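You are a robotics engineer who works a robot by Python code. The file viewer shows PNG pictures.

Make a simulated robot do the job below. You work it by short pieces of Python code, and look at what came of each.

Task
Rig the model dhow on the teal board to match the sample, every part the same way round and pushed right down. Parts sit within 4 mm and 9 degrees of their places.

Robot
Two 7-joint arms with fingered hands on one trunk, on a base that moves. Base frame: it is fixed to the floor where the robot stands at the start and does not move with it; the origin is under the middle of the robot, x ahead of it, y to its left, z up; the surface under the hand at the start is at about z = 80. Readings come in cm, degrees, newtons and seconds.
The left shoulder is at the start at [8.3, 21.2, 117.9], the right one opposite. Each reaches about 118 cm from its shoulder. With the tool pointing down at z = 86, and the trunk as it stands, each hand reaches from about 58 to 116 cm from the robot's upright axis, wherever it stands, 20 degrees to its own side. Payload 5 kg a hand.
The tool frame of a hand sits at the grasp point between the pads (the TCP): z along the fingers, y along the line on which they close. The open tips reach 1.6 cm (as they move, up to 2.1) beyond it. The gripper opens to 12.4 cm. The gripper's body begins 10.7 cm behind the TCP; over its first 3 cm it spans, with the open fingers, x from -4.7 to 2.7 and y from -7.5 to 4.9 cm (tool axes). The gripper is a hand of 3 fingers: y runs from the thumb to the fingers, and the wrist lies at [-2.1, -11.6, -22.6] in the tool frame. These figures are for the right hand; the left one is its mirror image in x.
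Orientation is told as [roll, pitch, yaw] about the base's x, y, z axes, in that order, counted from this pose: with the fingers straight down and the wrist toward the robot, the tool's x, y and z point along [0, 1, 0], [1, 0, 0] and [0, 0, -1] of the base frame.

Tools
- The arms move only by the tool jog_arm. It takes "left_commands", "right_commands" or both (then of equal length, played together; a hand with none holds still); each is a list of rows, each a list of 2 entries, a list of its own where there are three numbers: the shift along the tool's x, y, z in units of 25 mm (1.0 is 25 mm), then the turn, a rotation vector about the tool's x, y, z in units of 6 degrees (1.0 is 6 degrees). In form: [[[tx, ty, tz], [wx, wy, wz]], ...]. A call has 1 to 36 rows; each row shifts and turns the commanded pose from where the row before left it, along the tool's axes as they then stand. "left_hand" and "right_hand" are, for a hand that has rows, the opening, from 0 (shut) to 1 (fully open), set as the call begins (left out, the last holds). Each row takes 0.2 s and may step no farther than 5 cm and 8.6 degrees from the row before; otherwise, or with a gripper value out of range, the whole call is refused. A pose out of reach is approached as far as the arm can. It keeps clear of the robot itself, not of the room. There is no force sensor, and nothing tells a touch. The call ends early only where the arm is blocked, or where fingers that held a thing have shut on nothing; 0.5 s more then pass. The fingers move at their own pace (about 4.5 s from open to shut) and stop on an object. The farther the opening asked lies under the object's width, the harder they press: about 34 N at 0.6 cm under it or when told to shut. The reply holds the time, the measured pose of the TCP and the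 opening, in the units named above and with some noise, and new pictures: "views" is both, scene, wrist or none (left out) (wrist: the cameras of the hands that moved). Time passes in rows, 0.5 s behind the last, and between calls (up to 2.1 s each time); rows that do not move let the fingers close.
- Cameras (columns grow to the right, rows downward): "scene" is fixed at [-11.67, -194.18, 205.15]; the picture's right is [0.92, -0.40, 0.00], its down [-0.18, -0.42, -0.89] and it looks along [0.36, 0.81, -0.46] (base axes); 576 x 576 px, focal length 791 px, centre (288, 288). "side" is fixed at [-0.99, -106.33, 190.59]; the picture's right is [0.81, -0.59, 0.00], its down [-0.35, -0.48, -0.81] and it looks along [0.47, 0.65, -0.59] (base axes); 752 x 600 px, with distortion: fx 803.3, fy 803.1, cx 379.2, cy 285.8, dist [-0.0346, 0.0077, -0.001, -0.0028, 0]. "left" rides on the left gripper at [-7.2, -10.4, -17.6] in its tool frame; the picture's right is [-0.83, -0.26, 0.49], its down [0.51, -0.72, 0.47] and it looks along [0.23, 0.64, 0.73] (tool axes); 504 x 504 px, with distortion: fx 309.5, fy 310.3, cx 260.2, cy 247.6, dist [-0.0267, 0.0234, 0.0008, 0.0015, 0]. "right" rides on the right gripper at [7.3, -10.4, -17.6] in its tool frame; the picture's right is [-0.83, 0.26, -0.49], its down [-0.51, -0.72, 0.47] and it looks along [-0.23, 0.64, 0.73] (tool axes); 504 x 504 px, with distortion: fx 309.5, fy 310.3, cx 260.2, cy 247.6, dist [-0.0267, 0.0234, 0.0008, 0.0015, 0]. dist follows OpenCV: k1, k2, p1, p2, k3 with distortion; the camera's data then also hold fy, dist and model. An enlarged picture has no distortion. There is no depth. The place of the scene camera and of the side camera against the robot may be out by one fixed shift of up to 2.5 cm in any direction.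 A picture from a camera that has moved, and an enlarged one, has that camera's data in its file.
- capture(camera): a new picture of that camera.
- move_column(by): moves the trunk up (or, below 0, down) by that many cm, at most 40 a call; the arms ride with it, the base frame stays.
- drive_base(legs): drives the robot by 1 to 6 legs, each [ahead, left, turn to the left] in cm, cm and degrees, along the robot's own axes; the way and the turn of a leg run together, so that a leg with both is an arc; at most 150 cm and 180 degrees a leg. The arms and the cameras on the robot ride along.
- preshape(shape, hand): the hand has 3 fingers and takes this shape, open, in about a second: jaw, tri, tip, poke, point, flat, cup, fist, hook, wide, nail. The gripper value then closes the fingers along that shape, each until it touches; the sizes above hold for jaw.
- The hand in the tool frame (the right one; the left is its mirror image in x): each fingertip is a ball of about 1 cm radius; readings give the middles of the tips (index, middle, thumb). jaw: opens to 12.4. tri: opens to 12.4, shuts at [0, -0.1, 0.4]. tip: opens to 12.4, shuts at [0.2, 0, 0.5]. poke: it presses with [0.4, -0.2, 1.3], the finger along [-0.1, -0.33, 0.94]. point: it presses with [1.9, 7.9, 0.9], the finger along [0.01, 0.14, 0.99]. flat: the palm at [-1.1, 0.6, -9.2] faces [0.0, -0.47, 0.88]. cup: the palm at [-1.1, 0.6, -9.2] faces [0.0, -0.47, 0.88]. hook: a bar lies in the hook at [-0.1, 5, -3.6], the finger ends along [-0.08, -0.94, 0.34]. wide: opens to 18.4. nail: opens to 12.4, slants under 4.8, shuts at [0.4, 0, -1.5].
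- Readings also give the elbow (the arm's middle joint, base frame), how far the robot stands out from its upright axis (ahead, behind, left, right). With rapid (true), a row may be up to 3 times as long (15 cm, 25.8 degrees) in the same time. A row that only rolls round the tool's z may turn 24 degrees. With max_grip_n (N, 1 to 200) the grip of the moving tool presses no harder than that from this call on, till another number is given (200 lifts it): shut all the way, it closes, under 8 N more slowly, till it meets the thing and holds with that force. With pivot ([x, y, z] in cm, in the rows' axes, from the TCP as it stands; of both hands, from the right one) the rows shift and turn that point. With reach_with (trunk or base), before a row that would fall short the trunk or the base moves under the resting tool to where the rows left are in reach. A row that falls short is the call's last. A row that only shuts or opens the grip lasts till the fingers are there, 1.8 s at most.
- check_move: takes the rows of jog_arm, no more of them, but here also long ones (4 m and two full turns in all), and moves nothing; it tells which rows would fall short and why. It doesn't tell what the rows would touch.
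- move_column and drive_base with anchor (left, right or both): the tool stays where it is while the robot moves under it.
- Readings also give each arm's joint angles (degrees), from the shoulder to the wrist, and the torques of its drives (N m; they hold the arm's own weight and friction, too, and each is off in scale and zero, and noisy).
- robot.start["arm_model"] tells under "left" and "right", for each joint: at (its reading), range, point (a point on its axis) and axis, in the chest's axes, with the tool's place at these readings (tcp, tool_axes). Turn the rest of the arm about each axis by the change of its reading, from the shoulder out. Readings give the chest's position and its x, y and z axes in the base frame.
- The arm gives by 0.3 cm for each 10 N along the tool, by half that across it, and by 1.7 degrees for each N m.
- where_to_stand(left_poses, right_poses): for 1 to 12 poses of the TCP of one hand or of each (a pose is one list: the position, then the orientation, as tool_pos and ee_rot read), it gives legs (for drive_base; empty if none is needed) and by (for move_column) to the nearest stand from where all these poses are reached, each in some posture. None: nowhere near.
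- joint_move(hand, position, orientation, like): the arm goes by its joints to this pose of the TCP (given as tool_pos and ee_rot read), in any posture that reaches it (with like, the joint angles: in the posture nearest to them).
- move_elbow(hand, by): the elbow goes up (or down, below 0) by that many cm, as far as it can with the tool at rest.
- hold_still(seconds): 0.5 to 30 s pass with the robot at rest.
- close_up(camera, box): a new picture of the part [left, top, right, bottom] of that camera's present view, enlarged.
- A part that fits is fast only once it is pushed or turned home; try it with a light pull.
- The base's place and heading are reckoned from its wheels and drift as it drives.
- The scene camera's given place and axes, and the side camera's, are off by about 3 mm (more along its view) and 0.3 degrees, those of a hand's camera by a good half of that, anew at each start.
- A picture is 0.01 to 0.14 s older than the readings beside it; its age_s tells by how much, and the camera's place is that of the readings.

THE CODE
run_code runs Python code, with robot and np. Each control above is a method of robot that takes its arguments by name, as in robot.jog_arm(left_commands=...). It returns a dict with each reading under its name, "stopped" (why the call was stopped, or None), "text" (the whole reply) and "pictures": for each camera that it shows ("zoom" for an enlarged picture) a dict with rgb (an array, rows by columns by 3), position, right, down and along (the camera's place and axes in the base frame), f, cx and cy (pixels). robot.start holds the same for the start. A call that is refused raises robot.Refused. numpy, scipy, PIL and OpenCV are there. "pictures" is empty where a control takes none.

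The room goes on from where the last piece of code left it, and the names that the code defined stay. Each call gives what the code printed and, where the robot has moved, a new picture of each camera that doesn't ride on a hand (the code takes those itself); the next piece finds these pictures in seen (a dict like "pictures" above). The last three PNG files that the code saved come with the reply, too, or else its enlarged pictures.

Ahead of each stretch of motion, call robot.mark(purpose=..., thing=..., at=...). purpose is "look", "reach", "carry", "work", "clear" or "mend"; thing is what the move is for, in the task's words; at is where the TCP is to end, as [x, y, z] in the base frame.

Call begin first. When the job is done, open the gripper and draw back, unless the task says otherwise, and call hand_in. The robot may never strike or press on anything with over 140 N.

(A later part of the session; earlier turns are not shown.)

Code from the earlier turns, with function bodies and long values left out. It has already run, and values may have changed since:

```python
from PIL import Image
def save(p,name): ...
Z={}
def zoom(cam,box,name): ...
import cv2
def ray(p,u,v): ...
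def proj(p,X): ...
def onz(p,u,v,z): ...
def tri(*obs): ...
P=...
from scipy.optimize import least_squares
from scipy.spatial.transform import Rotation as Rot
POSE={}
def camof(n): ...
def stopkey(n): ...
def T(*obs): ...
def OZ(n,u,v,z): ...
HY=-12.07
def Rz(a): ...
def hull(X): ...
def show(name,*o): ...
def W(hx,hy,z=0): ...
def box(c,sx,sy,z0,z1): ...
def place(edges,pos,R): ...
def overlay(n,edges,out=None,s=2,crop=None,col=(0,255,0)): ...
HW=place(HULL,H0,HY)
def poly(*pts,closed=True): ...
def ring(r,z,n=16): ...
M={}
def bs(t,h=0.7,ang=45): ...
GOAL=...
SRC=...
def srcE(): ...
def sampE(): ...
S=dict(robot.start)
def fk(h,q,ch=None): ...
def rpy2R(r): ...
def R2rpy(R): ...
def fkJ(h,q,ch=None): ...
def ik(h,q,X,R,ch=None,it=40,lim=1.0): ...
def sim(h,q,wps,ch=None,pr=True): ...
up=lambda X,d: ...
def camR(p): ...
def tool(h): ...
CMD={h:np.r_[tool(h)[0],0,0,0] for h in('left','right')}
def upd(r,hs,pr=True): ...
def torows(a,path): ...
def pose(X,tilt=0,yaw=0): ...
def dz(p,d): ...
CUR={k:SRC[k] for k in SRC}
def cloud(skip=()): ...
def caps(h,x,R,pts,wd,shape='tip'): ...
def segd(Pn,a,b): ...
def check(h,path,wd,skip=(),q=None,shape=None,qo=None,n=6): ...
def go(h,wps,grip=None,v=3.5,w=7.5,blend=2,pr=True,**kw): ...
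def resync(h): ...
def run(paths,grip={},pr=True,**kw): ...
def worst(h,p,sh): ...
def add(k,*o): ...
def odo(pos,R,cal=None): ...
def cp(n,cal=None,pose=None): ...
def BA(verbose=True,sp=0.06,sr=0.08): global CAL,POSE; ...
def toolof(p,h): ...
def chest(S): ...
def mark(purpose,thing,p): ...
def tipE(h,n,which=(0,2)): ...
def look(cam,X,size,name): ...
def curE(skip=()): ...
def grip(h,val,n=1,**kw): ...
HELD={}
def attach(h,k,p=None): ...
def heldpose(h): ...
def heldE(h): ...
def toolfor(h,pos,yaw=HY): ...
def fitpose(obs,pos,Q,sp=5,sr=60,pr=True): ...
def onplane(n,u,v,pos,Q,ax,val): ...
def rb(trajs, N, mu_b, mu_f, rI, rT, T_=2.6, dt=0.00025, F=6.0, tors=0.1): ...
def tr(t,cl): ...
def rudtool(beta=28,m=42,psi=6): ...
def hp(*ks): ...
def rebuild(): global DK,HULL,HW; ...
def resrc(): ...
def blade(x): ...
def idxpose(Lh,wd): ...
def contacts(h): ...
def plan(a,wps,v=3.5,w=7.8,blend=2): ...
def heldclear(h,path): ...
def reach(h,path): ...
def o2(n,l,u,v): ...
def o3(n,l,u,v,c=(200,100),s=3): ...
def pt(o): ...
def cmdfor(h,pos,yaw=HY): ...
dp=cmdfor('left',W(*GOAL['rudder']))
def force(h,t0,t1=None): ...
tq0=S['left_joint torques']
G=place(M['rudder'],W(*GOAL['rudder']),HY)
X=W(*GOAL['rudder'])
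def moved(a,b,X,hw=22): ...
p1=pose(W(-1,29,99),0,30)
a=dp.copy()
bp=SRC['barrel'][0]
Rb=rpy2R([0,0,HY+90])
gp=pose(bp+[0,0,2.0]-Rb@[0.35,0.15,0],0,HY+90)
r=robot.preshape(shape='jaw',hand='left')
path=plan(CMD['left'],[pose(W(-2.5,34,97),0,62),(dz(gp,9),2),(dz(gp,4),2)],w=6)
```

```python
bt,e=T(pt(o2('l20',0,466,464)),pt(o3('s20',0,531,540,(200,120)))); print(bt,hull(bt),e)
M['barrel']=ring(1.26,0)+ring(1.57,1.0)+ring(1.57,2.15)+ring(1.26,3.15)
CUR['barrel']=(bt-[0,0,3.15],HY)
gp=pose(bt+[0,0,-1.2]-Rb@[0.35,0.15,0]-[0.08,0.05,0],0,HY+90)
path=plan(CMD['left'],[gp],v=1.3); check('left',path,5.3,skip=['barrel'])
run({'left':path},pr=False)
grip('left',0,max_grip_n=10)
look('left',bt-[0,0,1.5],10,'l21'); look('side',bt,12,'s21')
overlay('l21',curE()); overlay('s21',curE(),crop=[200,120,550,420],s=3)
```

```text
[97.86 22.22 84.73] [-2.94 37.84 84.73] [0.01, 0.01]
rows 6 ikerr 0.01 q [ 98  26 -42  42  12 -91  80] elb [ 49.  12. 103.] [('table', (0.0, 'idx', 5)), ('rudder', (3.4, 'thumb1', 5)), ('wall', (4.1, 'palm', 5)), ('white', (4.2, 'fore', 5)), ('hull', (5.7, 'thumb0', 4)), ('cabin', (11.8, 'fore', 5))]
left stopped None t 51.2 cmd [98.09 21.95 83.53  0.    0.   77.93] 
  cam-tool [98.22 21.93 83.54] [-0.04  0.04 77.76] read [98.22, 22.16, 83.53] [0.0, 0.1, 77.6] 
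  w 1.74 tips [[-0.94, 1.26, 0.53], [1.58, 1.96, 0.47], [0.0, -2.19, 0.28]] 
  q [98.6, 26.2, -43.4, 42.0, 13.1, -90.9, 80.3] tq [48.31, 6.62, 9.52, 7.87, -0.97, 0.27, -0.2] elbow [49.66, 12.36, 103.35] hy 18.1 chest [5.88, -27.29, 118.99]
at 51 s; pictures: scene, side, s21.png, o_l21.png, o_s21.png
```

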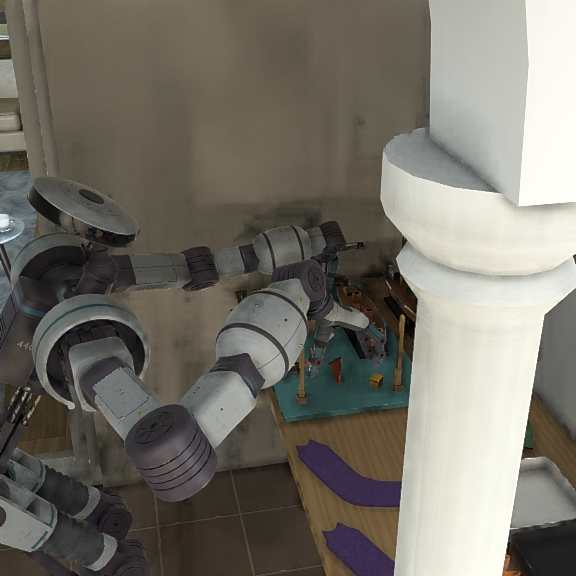

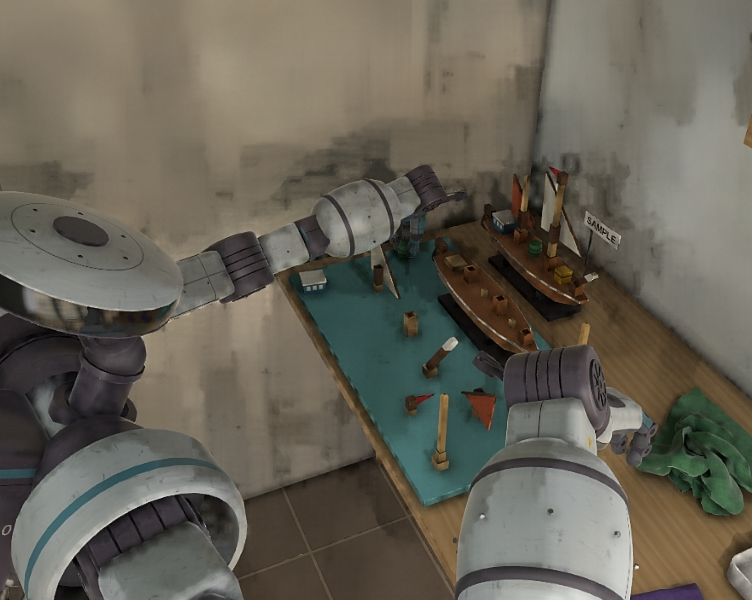

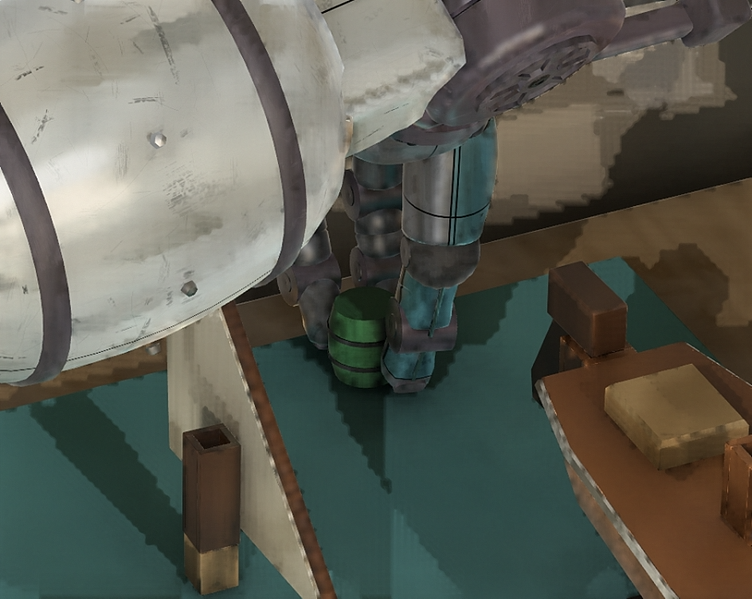

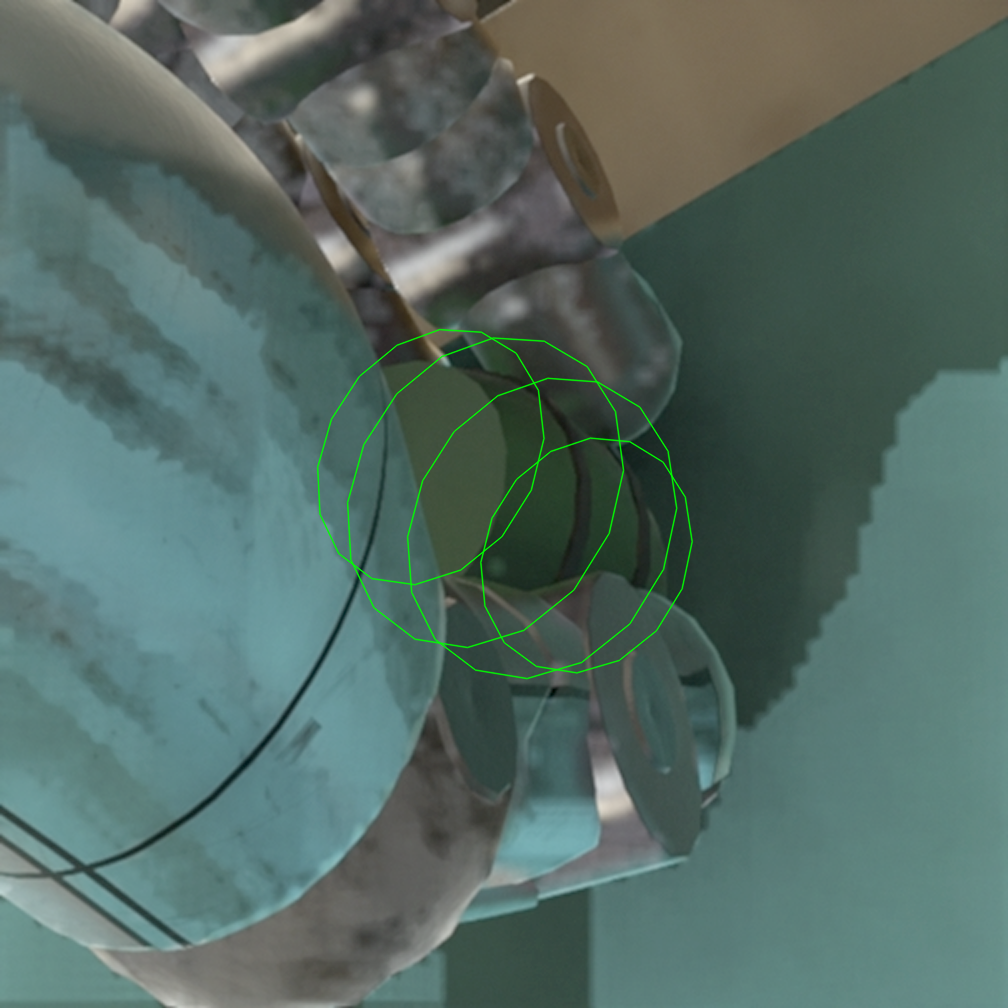

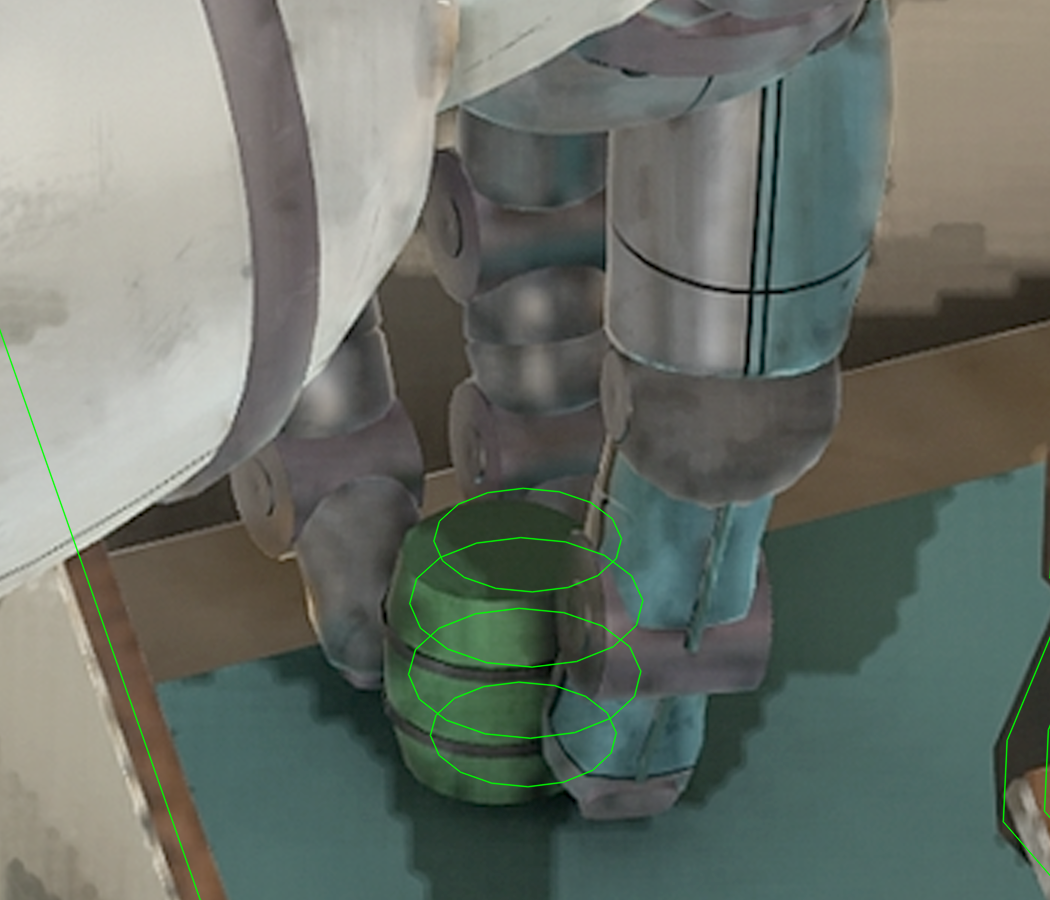

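```python
def fitrings(obs,pos,Q,sp=1,sr=5):
    """obs: (picture,(radius,z),u,v) points on rings"""
    Q=Rz(Q) if np.isscalar(Q) else Q; C={o[0]:cp(o[0]) for o in obs}; th=np.linspace(0,2*np.pi,720)
    def f(x):
        R=cv2.Rodrigues(np.radians(np.r_[x[3:],0]))[0]@Q; out=[]
        for n,(r_,z_),u,v in obs:
            pp=proj(C[n],pos+x[:3]+np.c_[r_*np.cos(th),r_*np.sin(th),0*th+z_]@R.T); out.append(cv2.pointPolygonTest(pp.astype(np.float32),(float(u),float(v)),True)/1.5)
        return np.r_[out,x[:3]/sp,x[3:]/sr]
    s=least_squares(f,np.ones(5)*1e-2,loss='soft_l1',f_scale=2,jac=lambda x:np.array([(f(x+d)-f(x-d))/2/d.sum() for d in np.diag([.01,.01,.01,.2,.2])]).T); x=s.x
    print('shift',x[:3],'turn',x[3:],'sd',np.sqrt(np.diag(np.linalg.inv(s.jac.T@s.jac))),np.round(1.5*s.fun[:-5],1))
    return pos+x[:3],cv2.Rodrigues(np.radians(np.r_[x[3:],0]))[0]@Q
c=(200,120); top=(1.26,3.15); bot=(1.26,0); h1=(1.57,2.15); h0=(1.57,1.0)
obs=[o2('l21',top,420,361),o2('l21',top,488,405),o2('l21',top,506,480),o2('l21',top,478,560),o3('s21',top,404,556,c),o3('s21',top,490,500,c),o3('s21',top,495,603,c),o3('s21',bot,490,804,c),o3('s21',h1,500,676,c),o3('s21',h0,500,749,c),o2('l21',h1,583,490),o2('l21',h0,643,545)]
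bpose=fitrings(obs,*CUR['barrel']); attach('left','barrel',bpose)
for t in S['left_fingertips']:
    d=HELD['left'][1][:2]-t[:2]; print(d,np.linalg.norm(d),np.degrees(np.arctan2(d[1],d[0])))
overlay('l21',heldE('left')+tipE('left','l21',(0,1,2))); overlay('s21',heldE('left')+tipE('left','s21',(0,1,2)),crop=[260,220,500,420],s=5); overlay('l21',[],out='o_l21c.png')
```

```text
shift [-0.47 -0.05  0.02] turn [ 0.21 -0.3 ] sd [0.08 0.09 0.05 1.4  1.38] [-1.3  0.9 -0.6 -1.4 -1.1 -0.1  0.5 -1.8  1.3  0.6  1.6 -1.1]
held [0.87 0.05 1.94]
[ 1.81 -1.21] 2.175680253274335 -33.80983426029644
[-0.71 -1.91] 2.0390721676129884 -110.44460666294297
[0.87 2.24] 2.4016157710948 68.81879481950166
at 51 s; pictures: o_l21.png, o_s21.png, o_l21c.png
```

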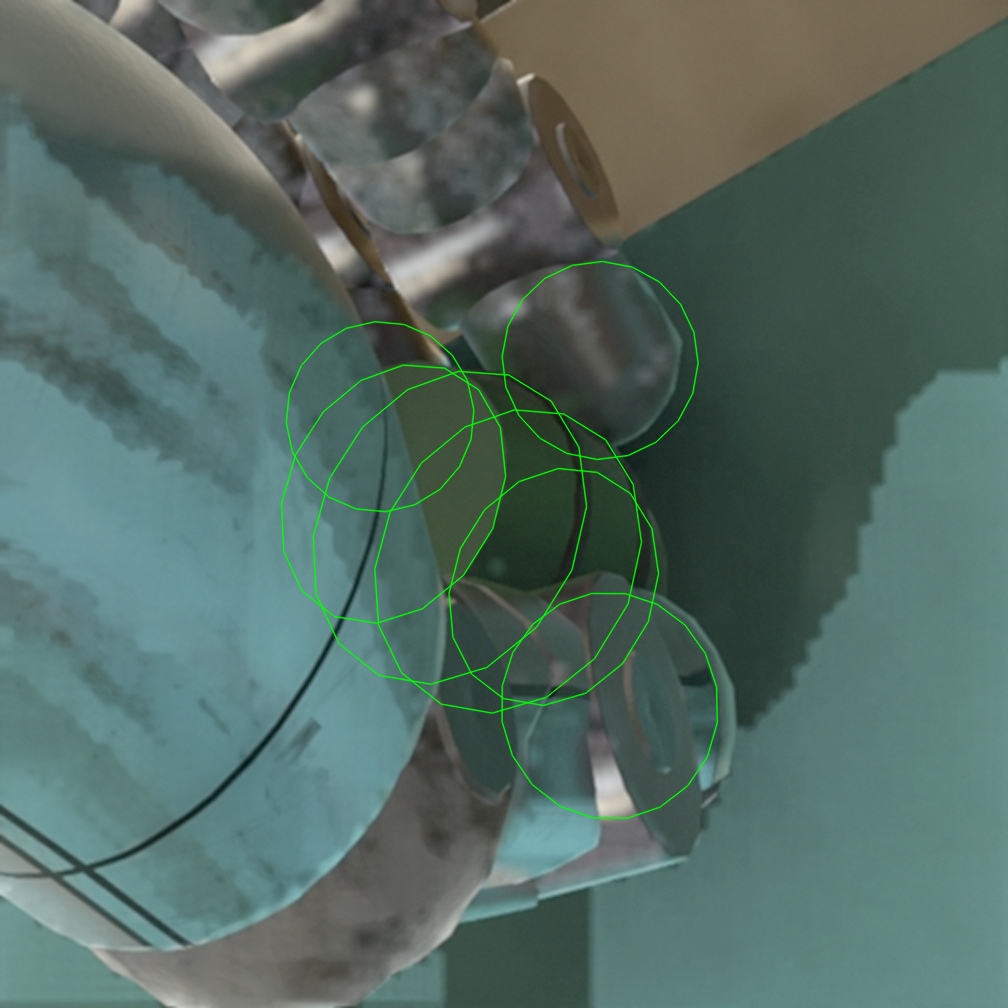

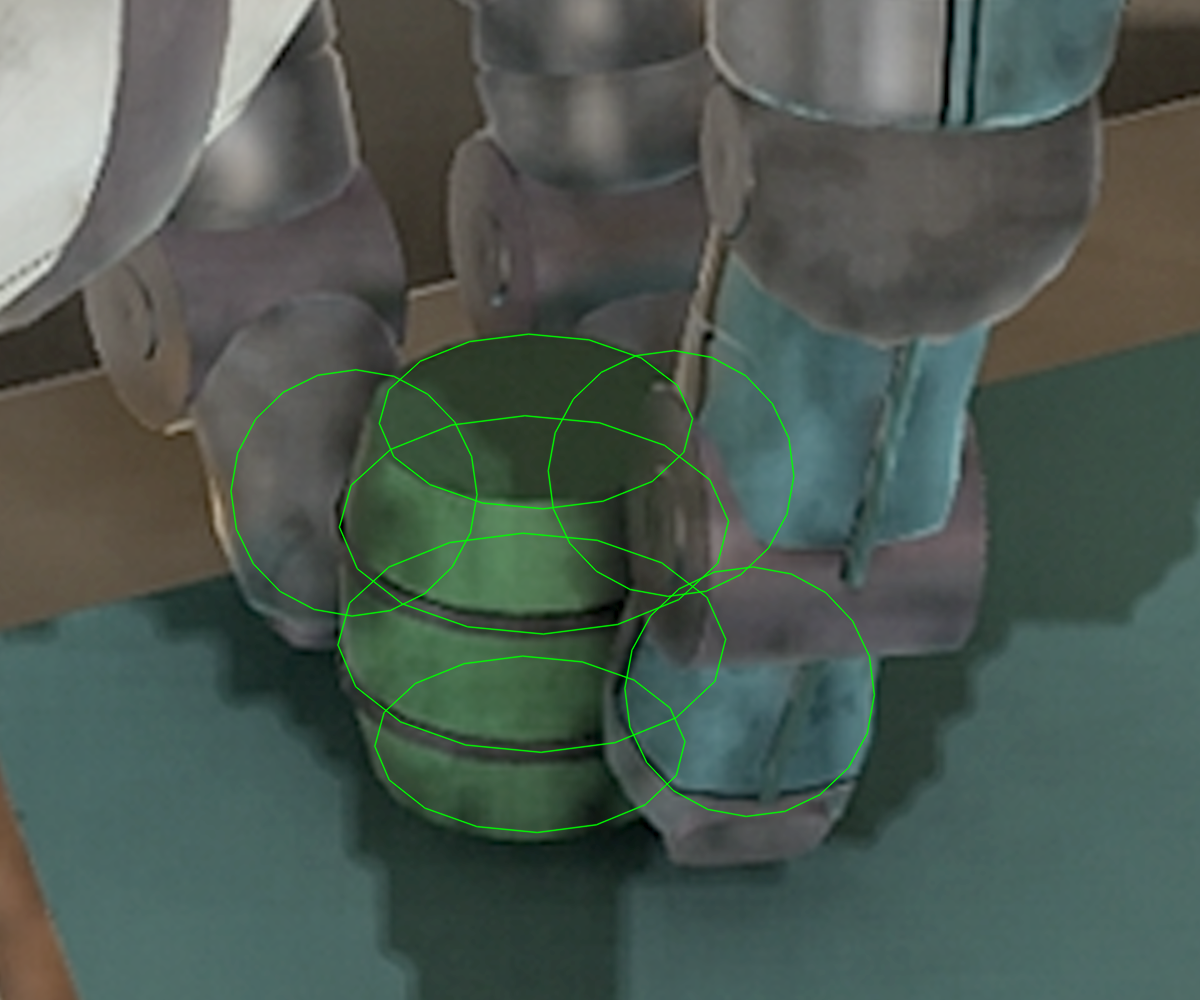

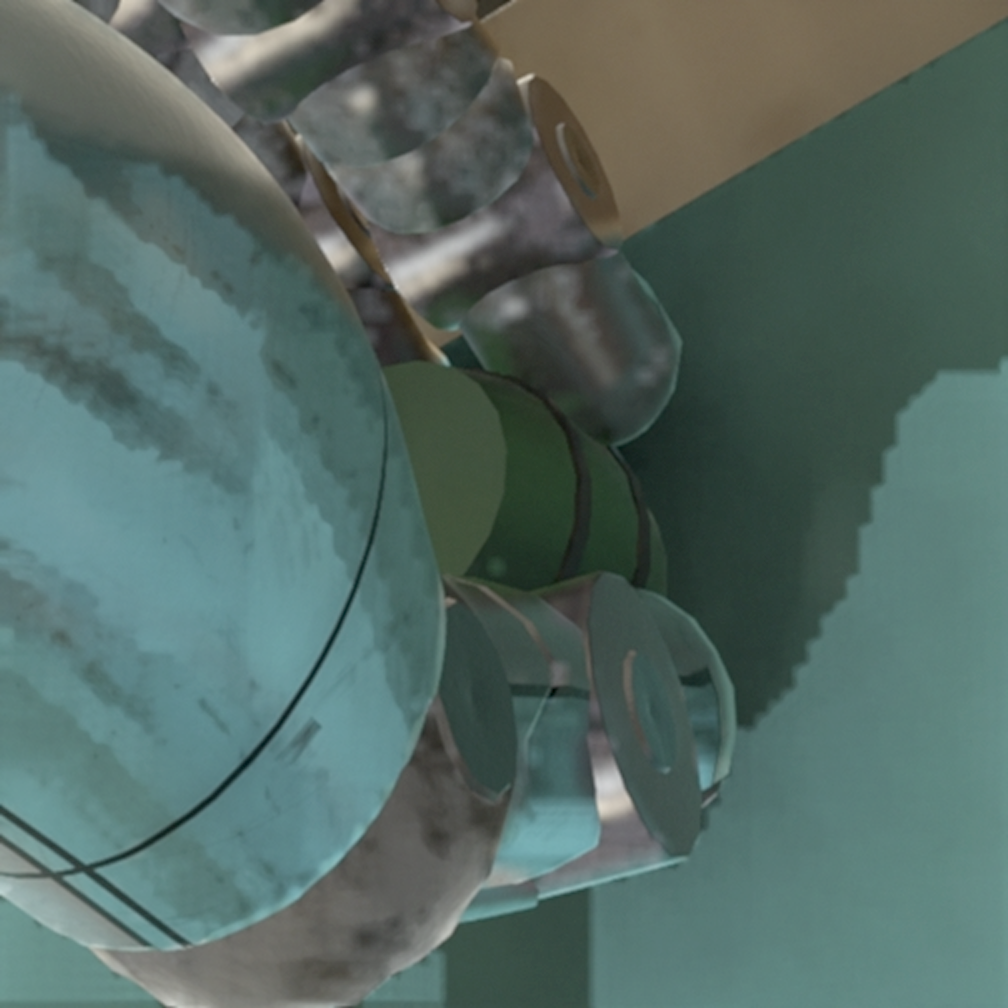

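```python
BOX=[205,245,335,375]
zoom('left',BOX,'l22')
dp=cmdfor('left',W(*GOAL['barrel']),HY-90)
mark('carry','barrel',dp)
go('left',[dz(gp,1.0)],v=0.6,blend=1)
zoom('left',BOX,'l23')
def pair(a,b,out='pair.png',g=0.6):
    im=np.hstack([np.asarray(Z[a]['rgb']),np.asarray(Z[b]['rgb'])]).astype(float); im=(255*(im/255)**g).astype(np.uint8); Image.fromarray(cv2.resize(im,None,fx=1.6,fy=1.6,interpolation=cv2.INTER_CUBIC)).save(out)
pair('l22','l23')
```

```text
left stopped None t 52.1 cmd [98.09 21.95 84.53  0.    0.   77.93] 
  cam-tool [98.12 21.93 84.52] [-0.01 -0.04 77.78] read [98.29, 22.15, 84.42] [0.0, 0.1, 77.6] 
  w 1.73 tips [[-0.94, 1.26, 0.53], [1.58, 1.96, 0.47], [0.0, -2.19, 0.28]] 
  q [99.0, 26.4, -43.2, 42.7, 13.1, -91.8, 80.0] tq [47.63, 7.3, 8.29, 7.85, -1.27, 0.45, -0.23] elbow [49.36, 12.89, 103.51] hy 18.6 chest [5.89, -27.3, 118.99]
at 52 s; pictures: scene, side, l22.png, l23.png, pair.png
```

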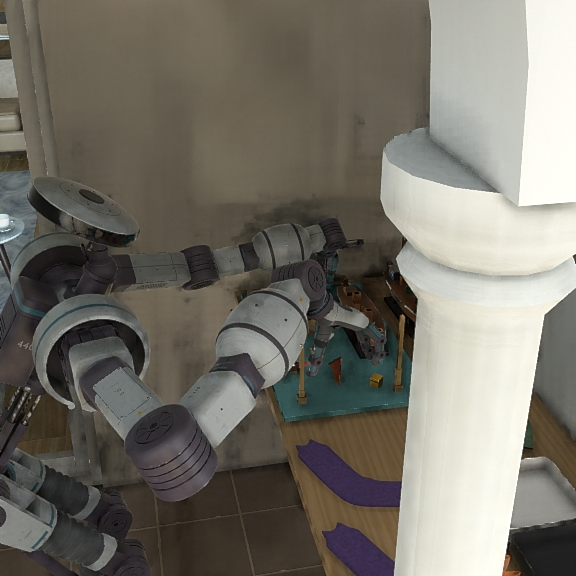

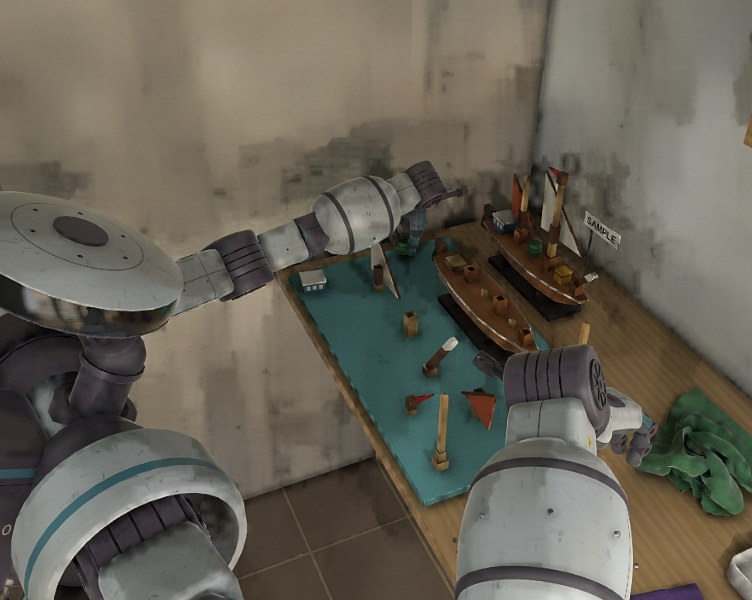

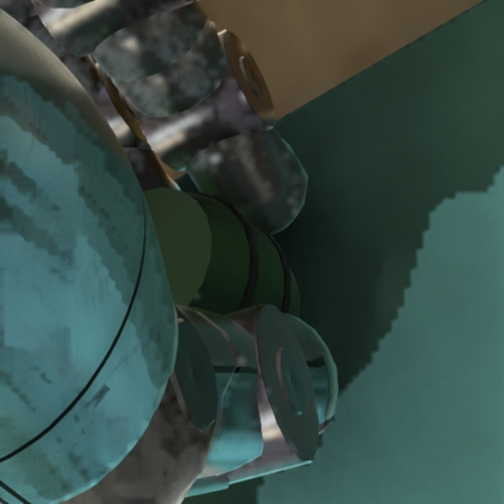

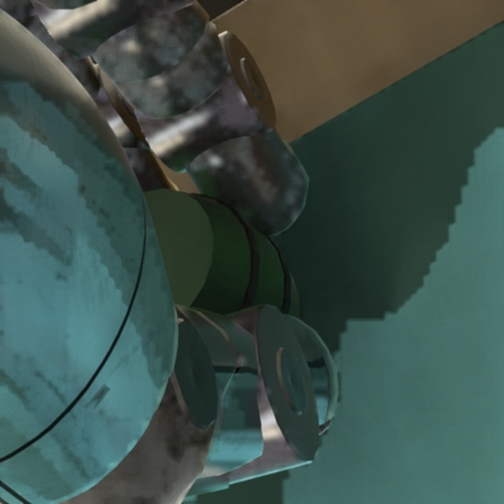

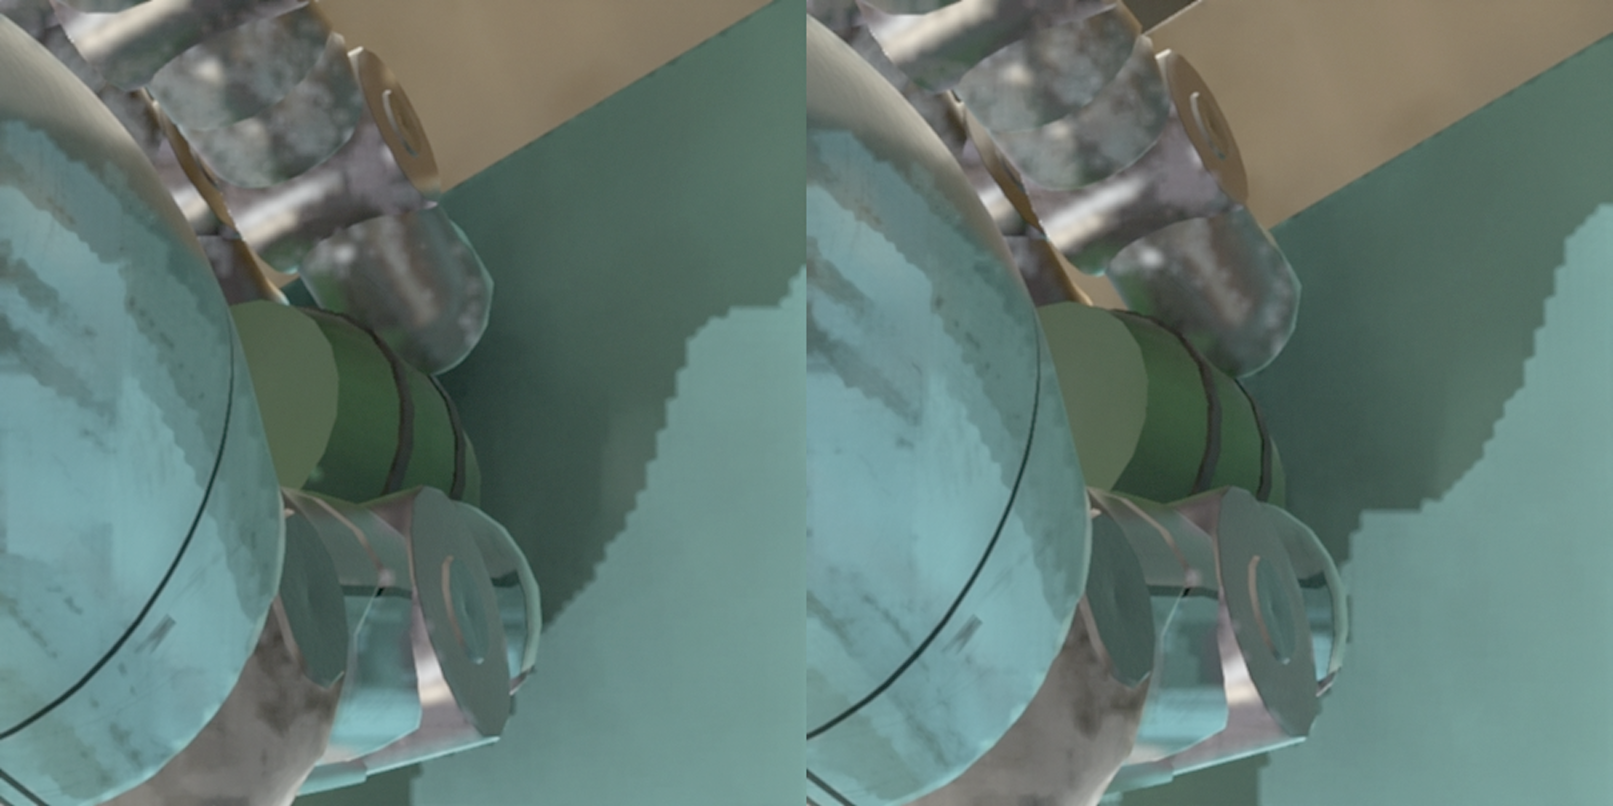

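```python
def cmdpose(h): return CMD[h][:3].copy(),rpy2R(CMD[h][3:])
def attach(h,k,p=None):
    x,R=cmdpose(h); pos,Q=p or CUR[k]; Q=Rz(Q) if np.isscalar(Q) else Q
    HELD[h]=[k,R.T@(pos-x),R.T@Q]; print('held',HELD[h][1],'at hull',hull(pos),'tilt',Rot.from_matrix(Rz(-HY)@Q).as_euler('zyx',degrees=True)[::-1])
def heldpose(h):
    x,R=cmdpose(h); k,t,Q=HELD[h]; return x+R@t,R@Q
def register(obs,sp=.12,sr=.15):
    k=stopkey(obs[0][0])
    def f(x):
        C={o[0]:cp(o[0],None,{k:x}) for o in obs}
        return np.r_[np.concatenate([(proj(C[n],X)-[u,v])/2.5 for n,X,u,v in obs]),x[:3]/sp,x[3:]/sr]
    s=least_squares(f,np.zeros(6)); POSE[k]=s.x; print('reg',s.x,np.round(np.linalg.norm(2.5*s.fun[:-6].reshape(-1,2),axis=1),1))
attach('left','barrel',(bpose[0]+[0,0,1],HY+90+21))
dp=toolfor('left',W(*GOAL['barrel'])); print(dp)
path=plan(CMD['left'],[(dz(gp,12),2.6),pose(W(-2.5,30,99),0,55),pose(W(-.3,9,99),0,-22),(dz(dp,3.0),1.8)],blend=3)
check('left',path,2.5,skip=['barrel']); heldclear('left',path)
if reach('left',path):
    run({'left':path})
    X=heldpose('left')[0]
    look('left',X-[0,0,1],17,'l24'); look('side',X,12,'s24')
    overlay('l24',HW+heldE('left')); overlay('s24',HW+heldE('left'),crop=[240,170,520,420],s=4); overlay('l24',[],out='o_c.png')
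```

```text
held [0.73 0.07 1.93] at hull [-3.39 37.69 82.6 ] tilt [ -0.   0. 111.]
[ 93.71 -10.    91.8    0.     0.   -33.07]
rows 24 ikerr 0.01 q [ 95  30 -42  75  59 -77  -5] elb [ 47.  15. 101.] [('table', (1.4, 'idx', 0)), ('hull', (1.7, 'idx', 23)), ('wall', (4.1, 'palm', 3)), ('rudder', (4.5, 'thumb1', 0)), ('white', (5.0, 'fore', 0)), ('sample', (11.8, 'palm', 18))]
held clear [('hull', (1.5, 23)), ('rudder', (5.3, 12)), ('white', (8.8, 6)), ('bowsprit', (13.5, 23))]
every row is in reach
left stopped None t 57.2 cmd [ 93.71 -10.    94.8    0.     0.   -33.07] 
  cam-tool [ 93.72 -10.11  94.78] [ -0.07  -0.11 -33.  ] read [93.73, -9.82, 94.71] [0.1, 0.0, -33.2] 
  w 1.73 tips [[-0.77, 1.35, 0.54], [1.58, 1.96, 0.47], [0.0, -2.19, 0.28]] 
  q [94.7, 29.2, -41.2, 74.6, 58.8, -77.0, -4.9] tq [45.68, 7.2, 15.5, 7.31, 0.44, 1.57, -0.03] elbow [47.34, 15.02, 101.34] hy 20.2 chest [5.93, -27.21, 119.01]
at 57 s; pictures: scene, side, o_l24.png, o_s24.png, o_c.png
```

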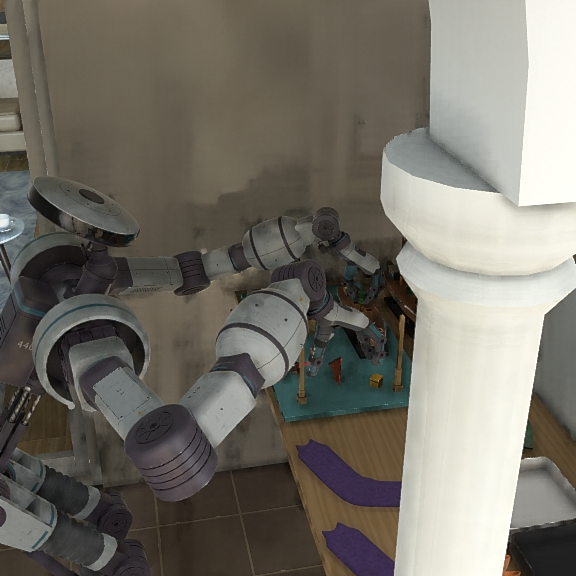

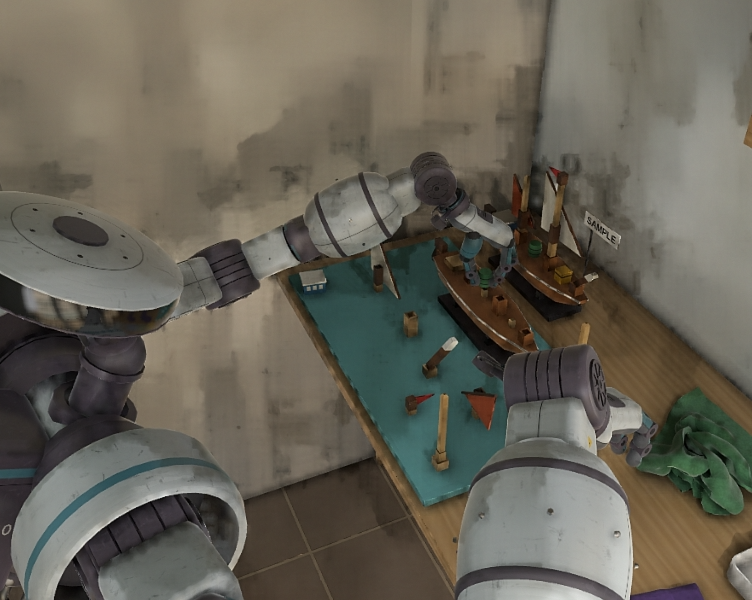

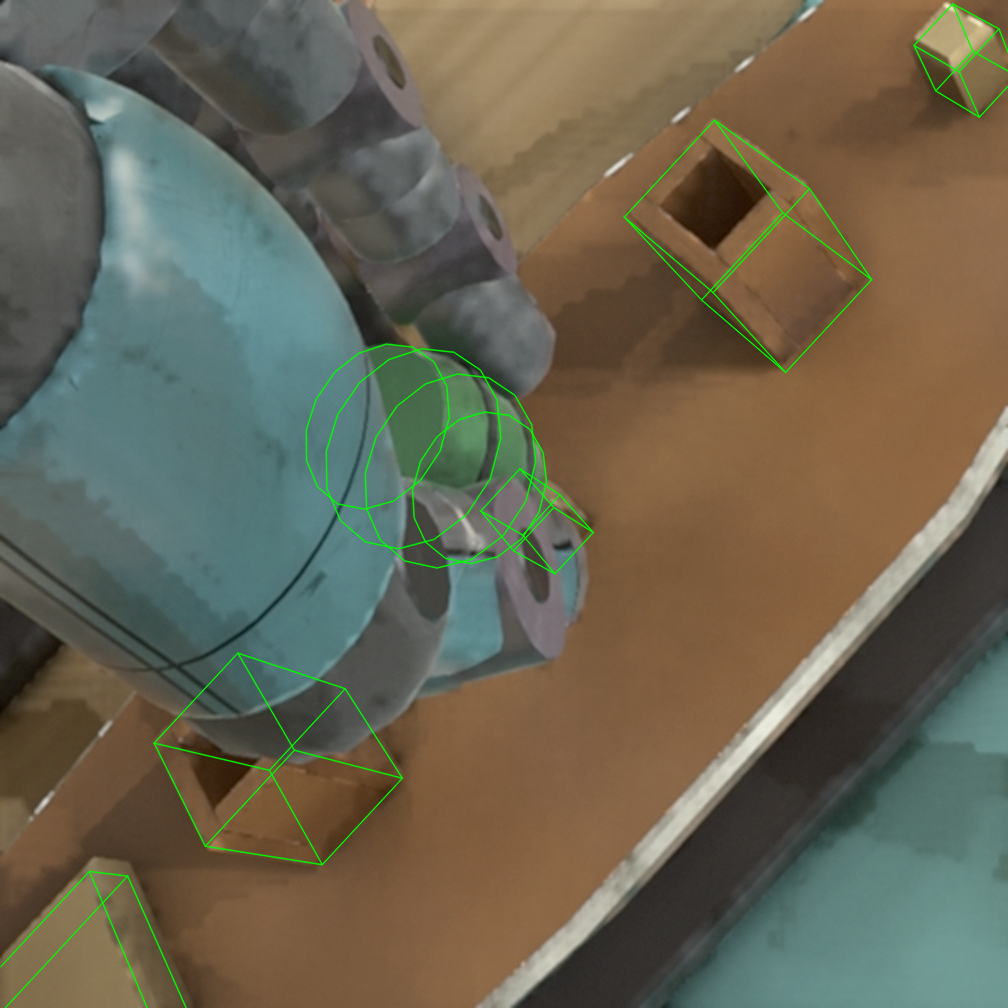

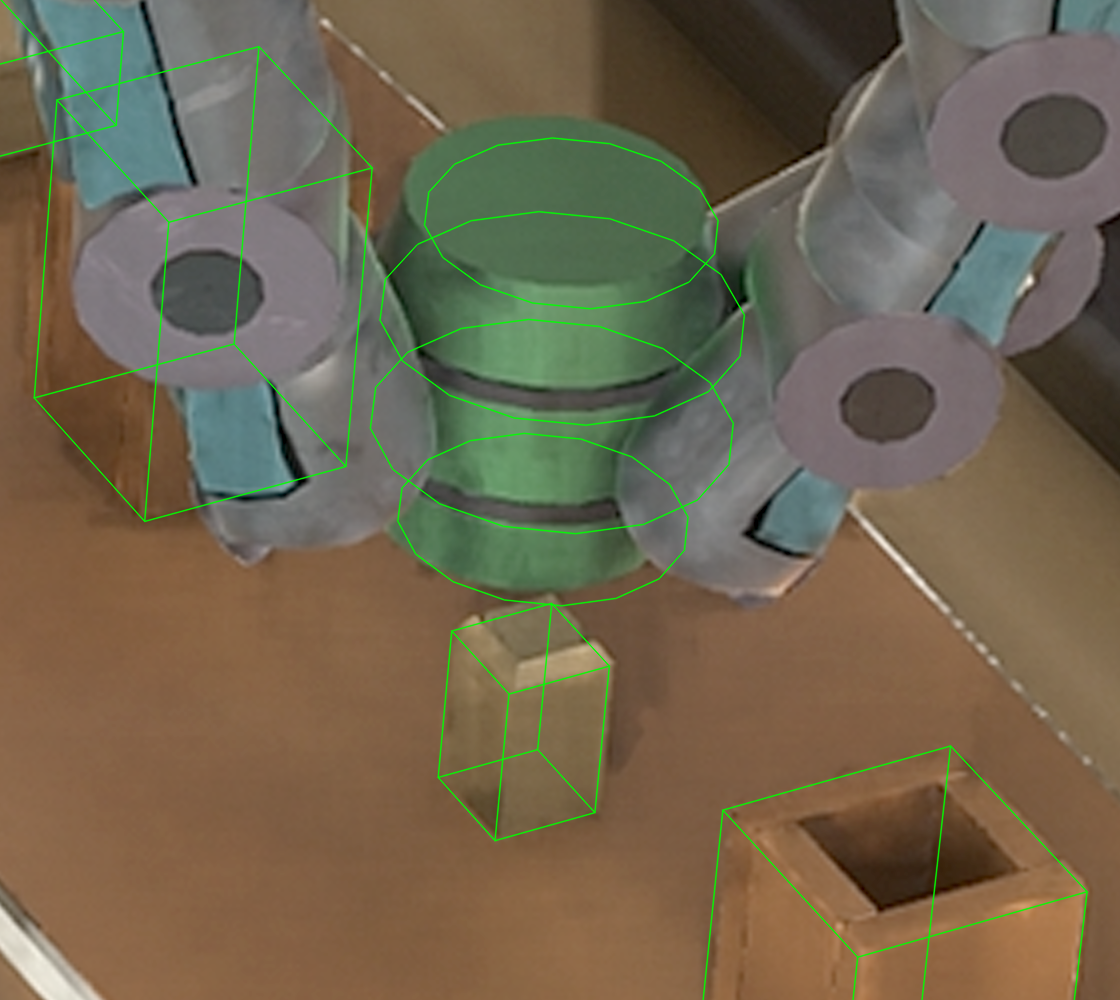

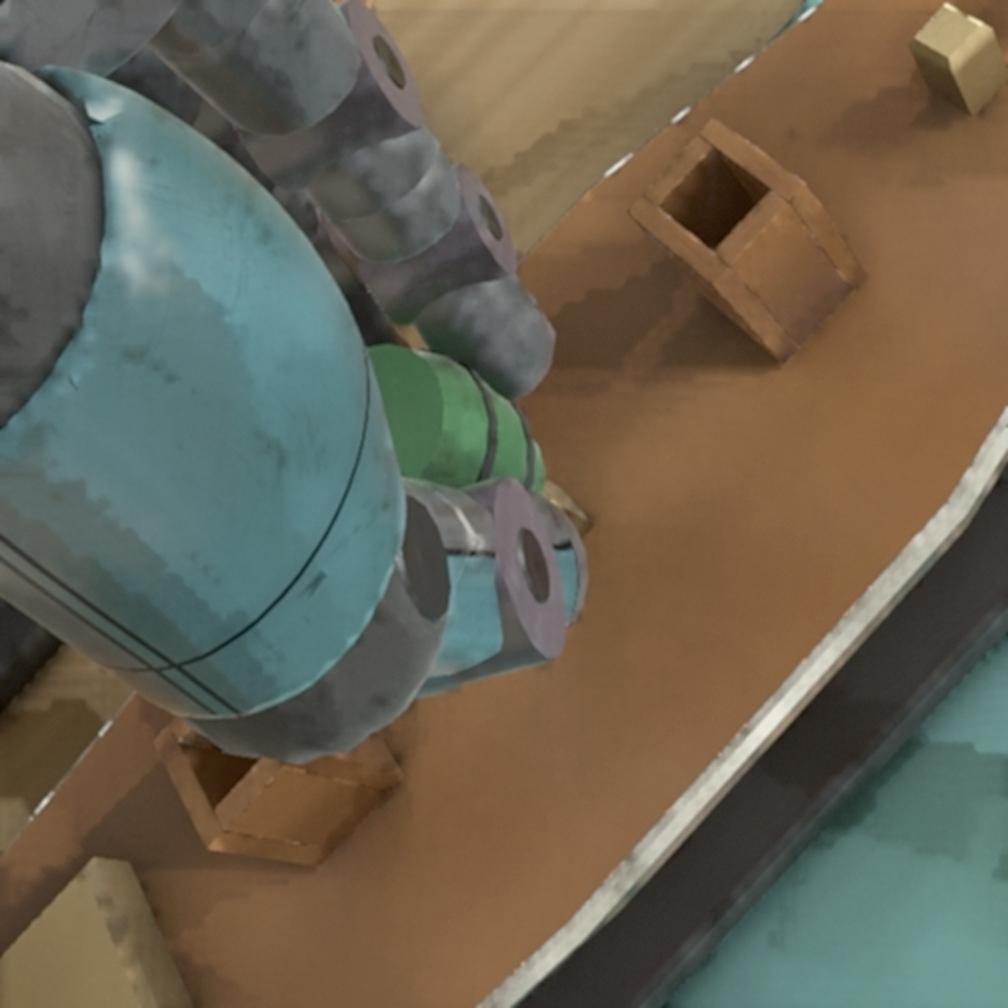

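```python
add('mn_fs',pt(o2('l24',0,628,211))); add('mn_fb',pt(o2('l24',0,714,118))); add('mz_fs',pt(o2('l24',0,155,741))); add('mz_ns',pt(o2('l24',0,208,850))); add('peg2',pt(o2('l24',0,947,30)))
add('mni_fs',pt(o2('l24',0,660,206)),pt(o3('s24',0,941,784,(240,170),4))); add('mni_fb',pt(o2('l24',0,715,150)),pt(o3('s24',0,1022,872,(240,170),4))); add('mni_nb',pt(o2('l24',0,769,191)),pt(o3('s24',0,879,912,(240,170),4))); add('mni_ns',pt(o2('l24',0,714,250)),pt(o3('s24',0,797,823,(240,170),4)))
P['mz_fs']=[o for o in P['mz_fs'] if o[0]!='r_h1']
gr=GOAL['rudder']; D=BA(False,.1,.13); rebuild(); print([hp(k) for k in('mni_fs','mni_fb','mni_nb','mni_ns')])
c=(240,170)
obs=[o2('l24',top,390,344),o2('l24',top,432,372),o2('l24',top,443,415),o2('l24',top,422,468),o2('l24',h1,493,430),o2('l24',h0,532,460),
o3('s24',top,404,200,c,4),o3('s24',top,540,116,c,4),o3('s24',top,565,287,c,4),o3('s24',top,708,205,c,4),o3('s24',bot,530,590,c,4),o3('s24',bot,390,532,c,4),o3('s24',bot,640,567,c,4),o3('s24',h1,560,399,c,4),o3('s24',h0,550,514,c,4)]
bpose=fitrings(obs,*heldpose('left')); attach('left','barrel',bpose)
dp=toolfor('left',W(*GOAL['barrel'])); print(dp)
tq0=S['left_joint torques']
go('left',[(dz(dp,2.2),.5),(dz(dp,1.3),.3)],w=2); print('F',force('left',tq0))
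X=heldpose('left')[0]
look('left',X,12,'l25'); look('side',X,12,'s25')
overlay('l25',HW+heldE('left')); overlay('s25',heldE('left'),crop=[240,170,520,420],s=4)
```

```text
{'left': array([-0.15,  0.06,  0.11,  0.07, -0.05,  0.04]), 'right': array([ 0.03,  0.02, -0.09,  0.07, -0.02, -0.02]), 'side': array([-0.08,  0.03, -0.07, -0.09, -0.19, -0.06]), 'scene': array([ 0.04, -0.06,  0.08,  0.04,  0.28,  0.15]), 'shift': array([-0.71,  1.24,  0.79]), 'odo': array([ 0.1 , -0.76,  0.21])}
[('l', array([-0.04, -0.02,  0.02,  0.05,  0.02, -0.04])), ('l', array([-0.01,  0.01, -0.05,  0.02, -0.06,  0.06])), ('l', array([ 0.02, -0.01, -0.  , -0.05,  0.03,  0.05])), ('l', array([ 0.03,  0.04,  0.03,  0.  , -0.04,  0.  ])), ('l', array([ 0.03,  0.01, -0.01,  0.03, -0.02, -0.08])), ('l', array([-0.01, -0.02, -0.02, -0.02,  0.01,  0.01])), ('r', array([-0.  , -0.02,  0.02,  0.09,  0.01,  0.04])), ('r', array([-0.02,  0.01,  0.01, -0.08, -0.03, -0.01]))]
mn_nb [-1.04 -0.9  93.37] [4.2 1.1 0.7 2.3]
line [-0.    0.06] deck 89.87797167947333
[[ 0.08  0.09 93.46]
 [ 0.06 11.98 93.15]
 [ 0.07 -9.92 92.36]
 [ 0.06 24.58 89.86]
 [ 0.04  6.09 91.75]
 [ 0.04 -4.94 91.79]]
[array([ 0.76,  0.71, 93.51]), array([ 0.76, -0.59, 93.47]), array([-0.58, -0.57, 93.48]), array([-0.61,  0.71, 93.53])]
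shift [-0.16  0.05  0.18] turn [-0.4   1.89] sd [0.07 0.08 0.05 1.37 1.25] [-1.5 -0.  -0.7  1.   1.3  0.5 -2.4 -0.9 -0.8 -0.  -0.8 -1.1 -0.6  0.6
 -0.4]
held [ 0.69 -0.1   1.75] at hull [-0.11  6.15 93.05] tilt [-0.78  1.77  0.01]
[ 93.8  -10.1   91.61   1.36  -1.37 -33.09]
left stopped None t 59.1 cmd [ 93.8  -10.1   92.91   1.36  -1.37 -33.09] 
  cam-tool [ 93.98 -10.36  92.88] [  1.19  -1.46 -32.94] read [93.9, -9.91, 92.74] [1.2, -1.3, -33.1] 
  w 1.49 tips [[-0.78, 0.66, 0.26], [1.54, 1.13, 0.16], [0.08, -1.07, 0.12]] 
  q [93.3, 30.0, -42.3, 75.7, 57.8, -74.0, -4.7] tq [45.04, 6.58, 15.67, 7.0, 0.42, 1.41, -0.22] elbow [46.59, 15.72, 100.2] hy 20.8 chest [5.95, -27.21, 118.96]
F [ 0.09 -0.06  0.72]
at 59 s; pictures: scene, side, s25.png, o_l25.png, o_s25.png
```

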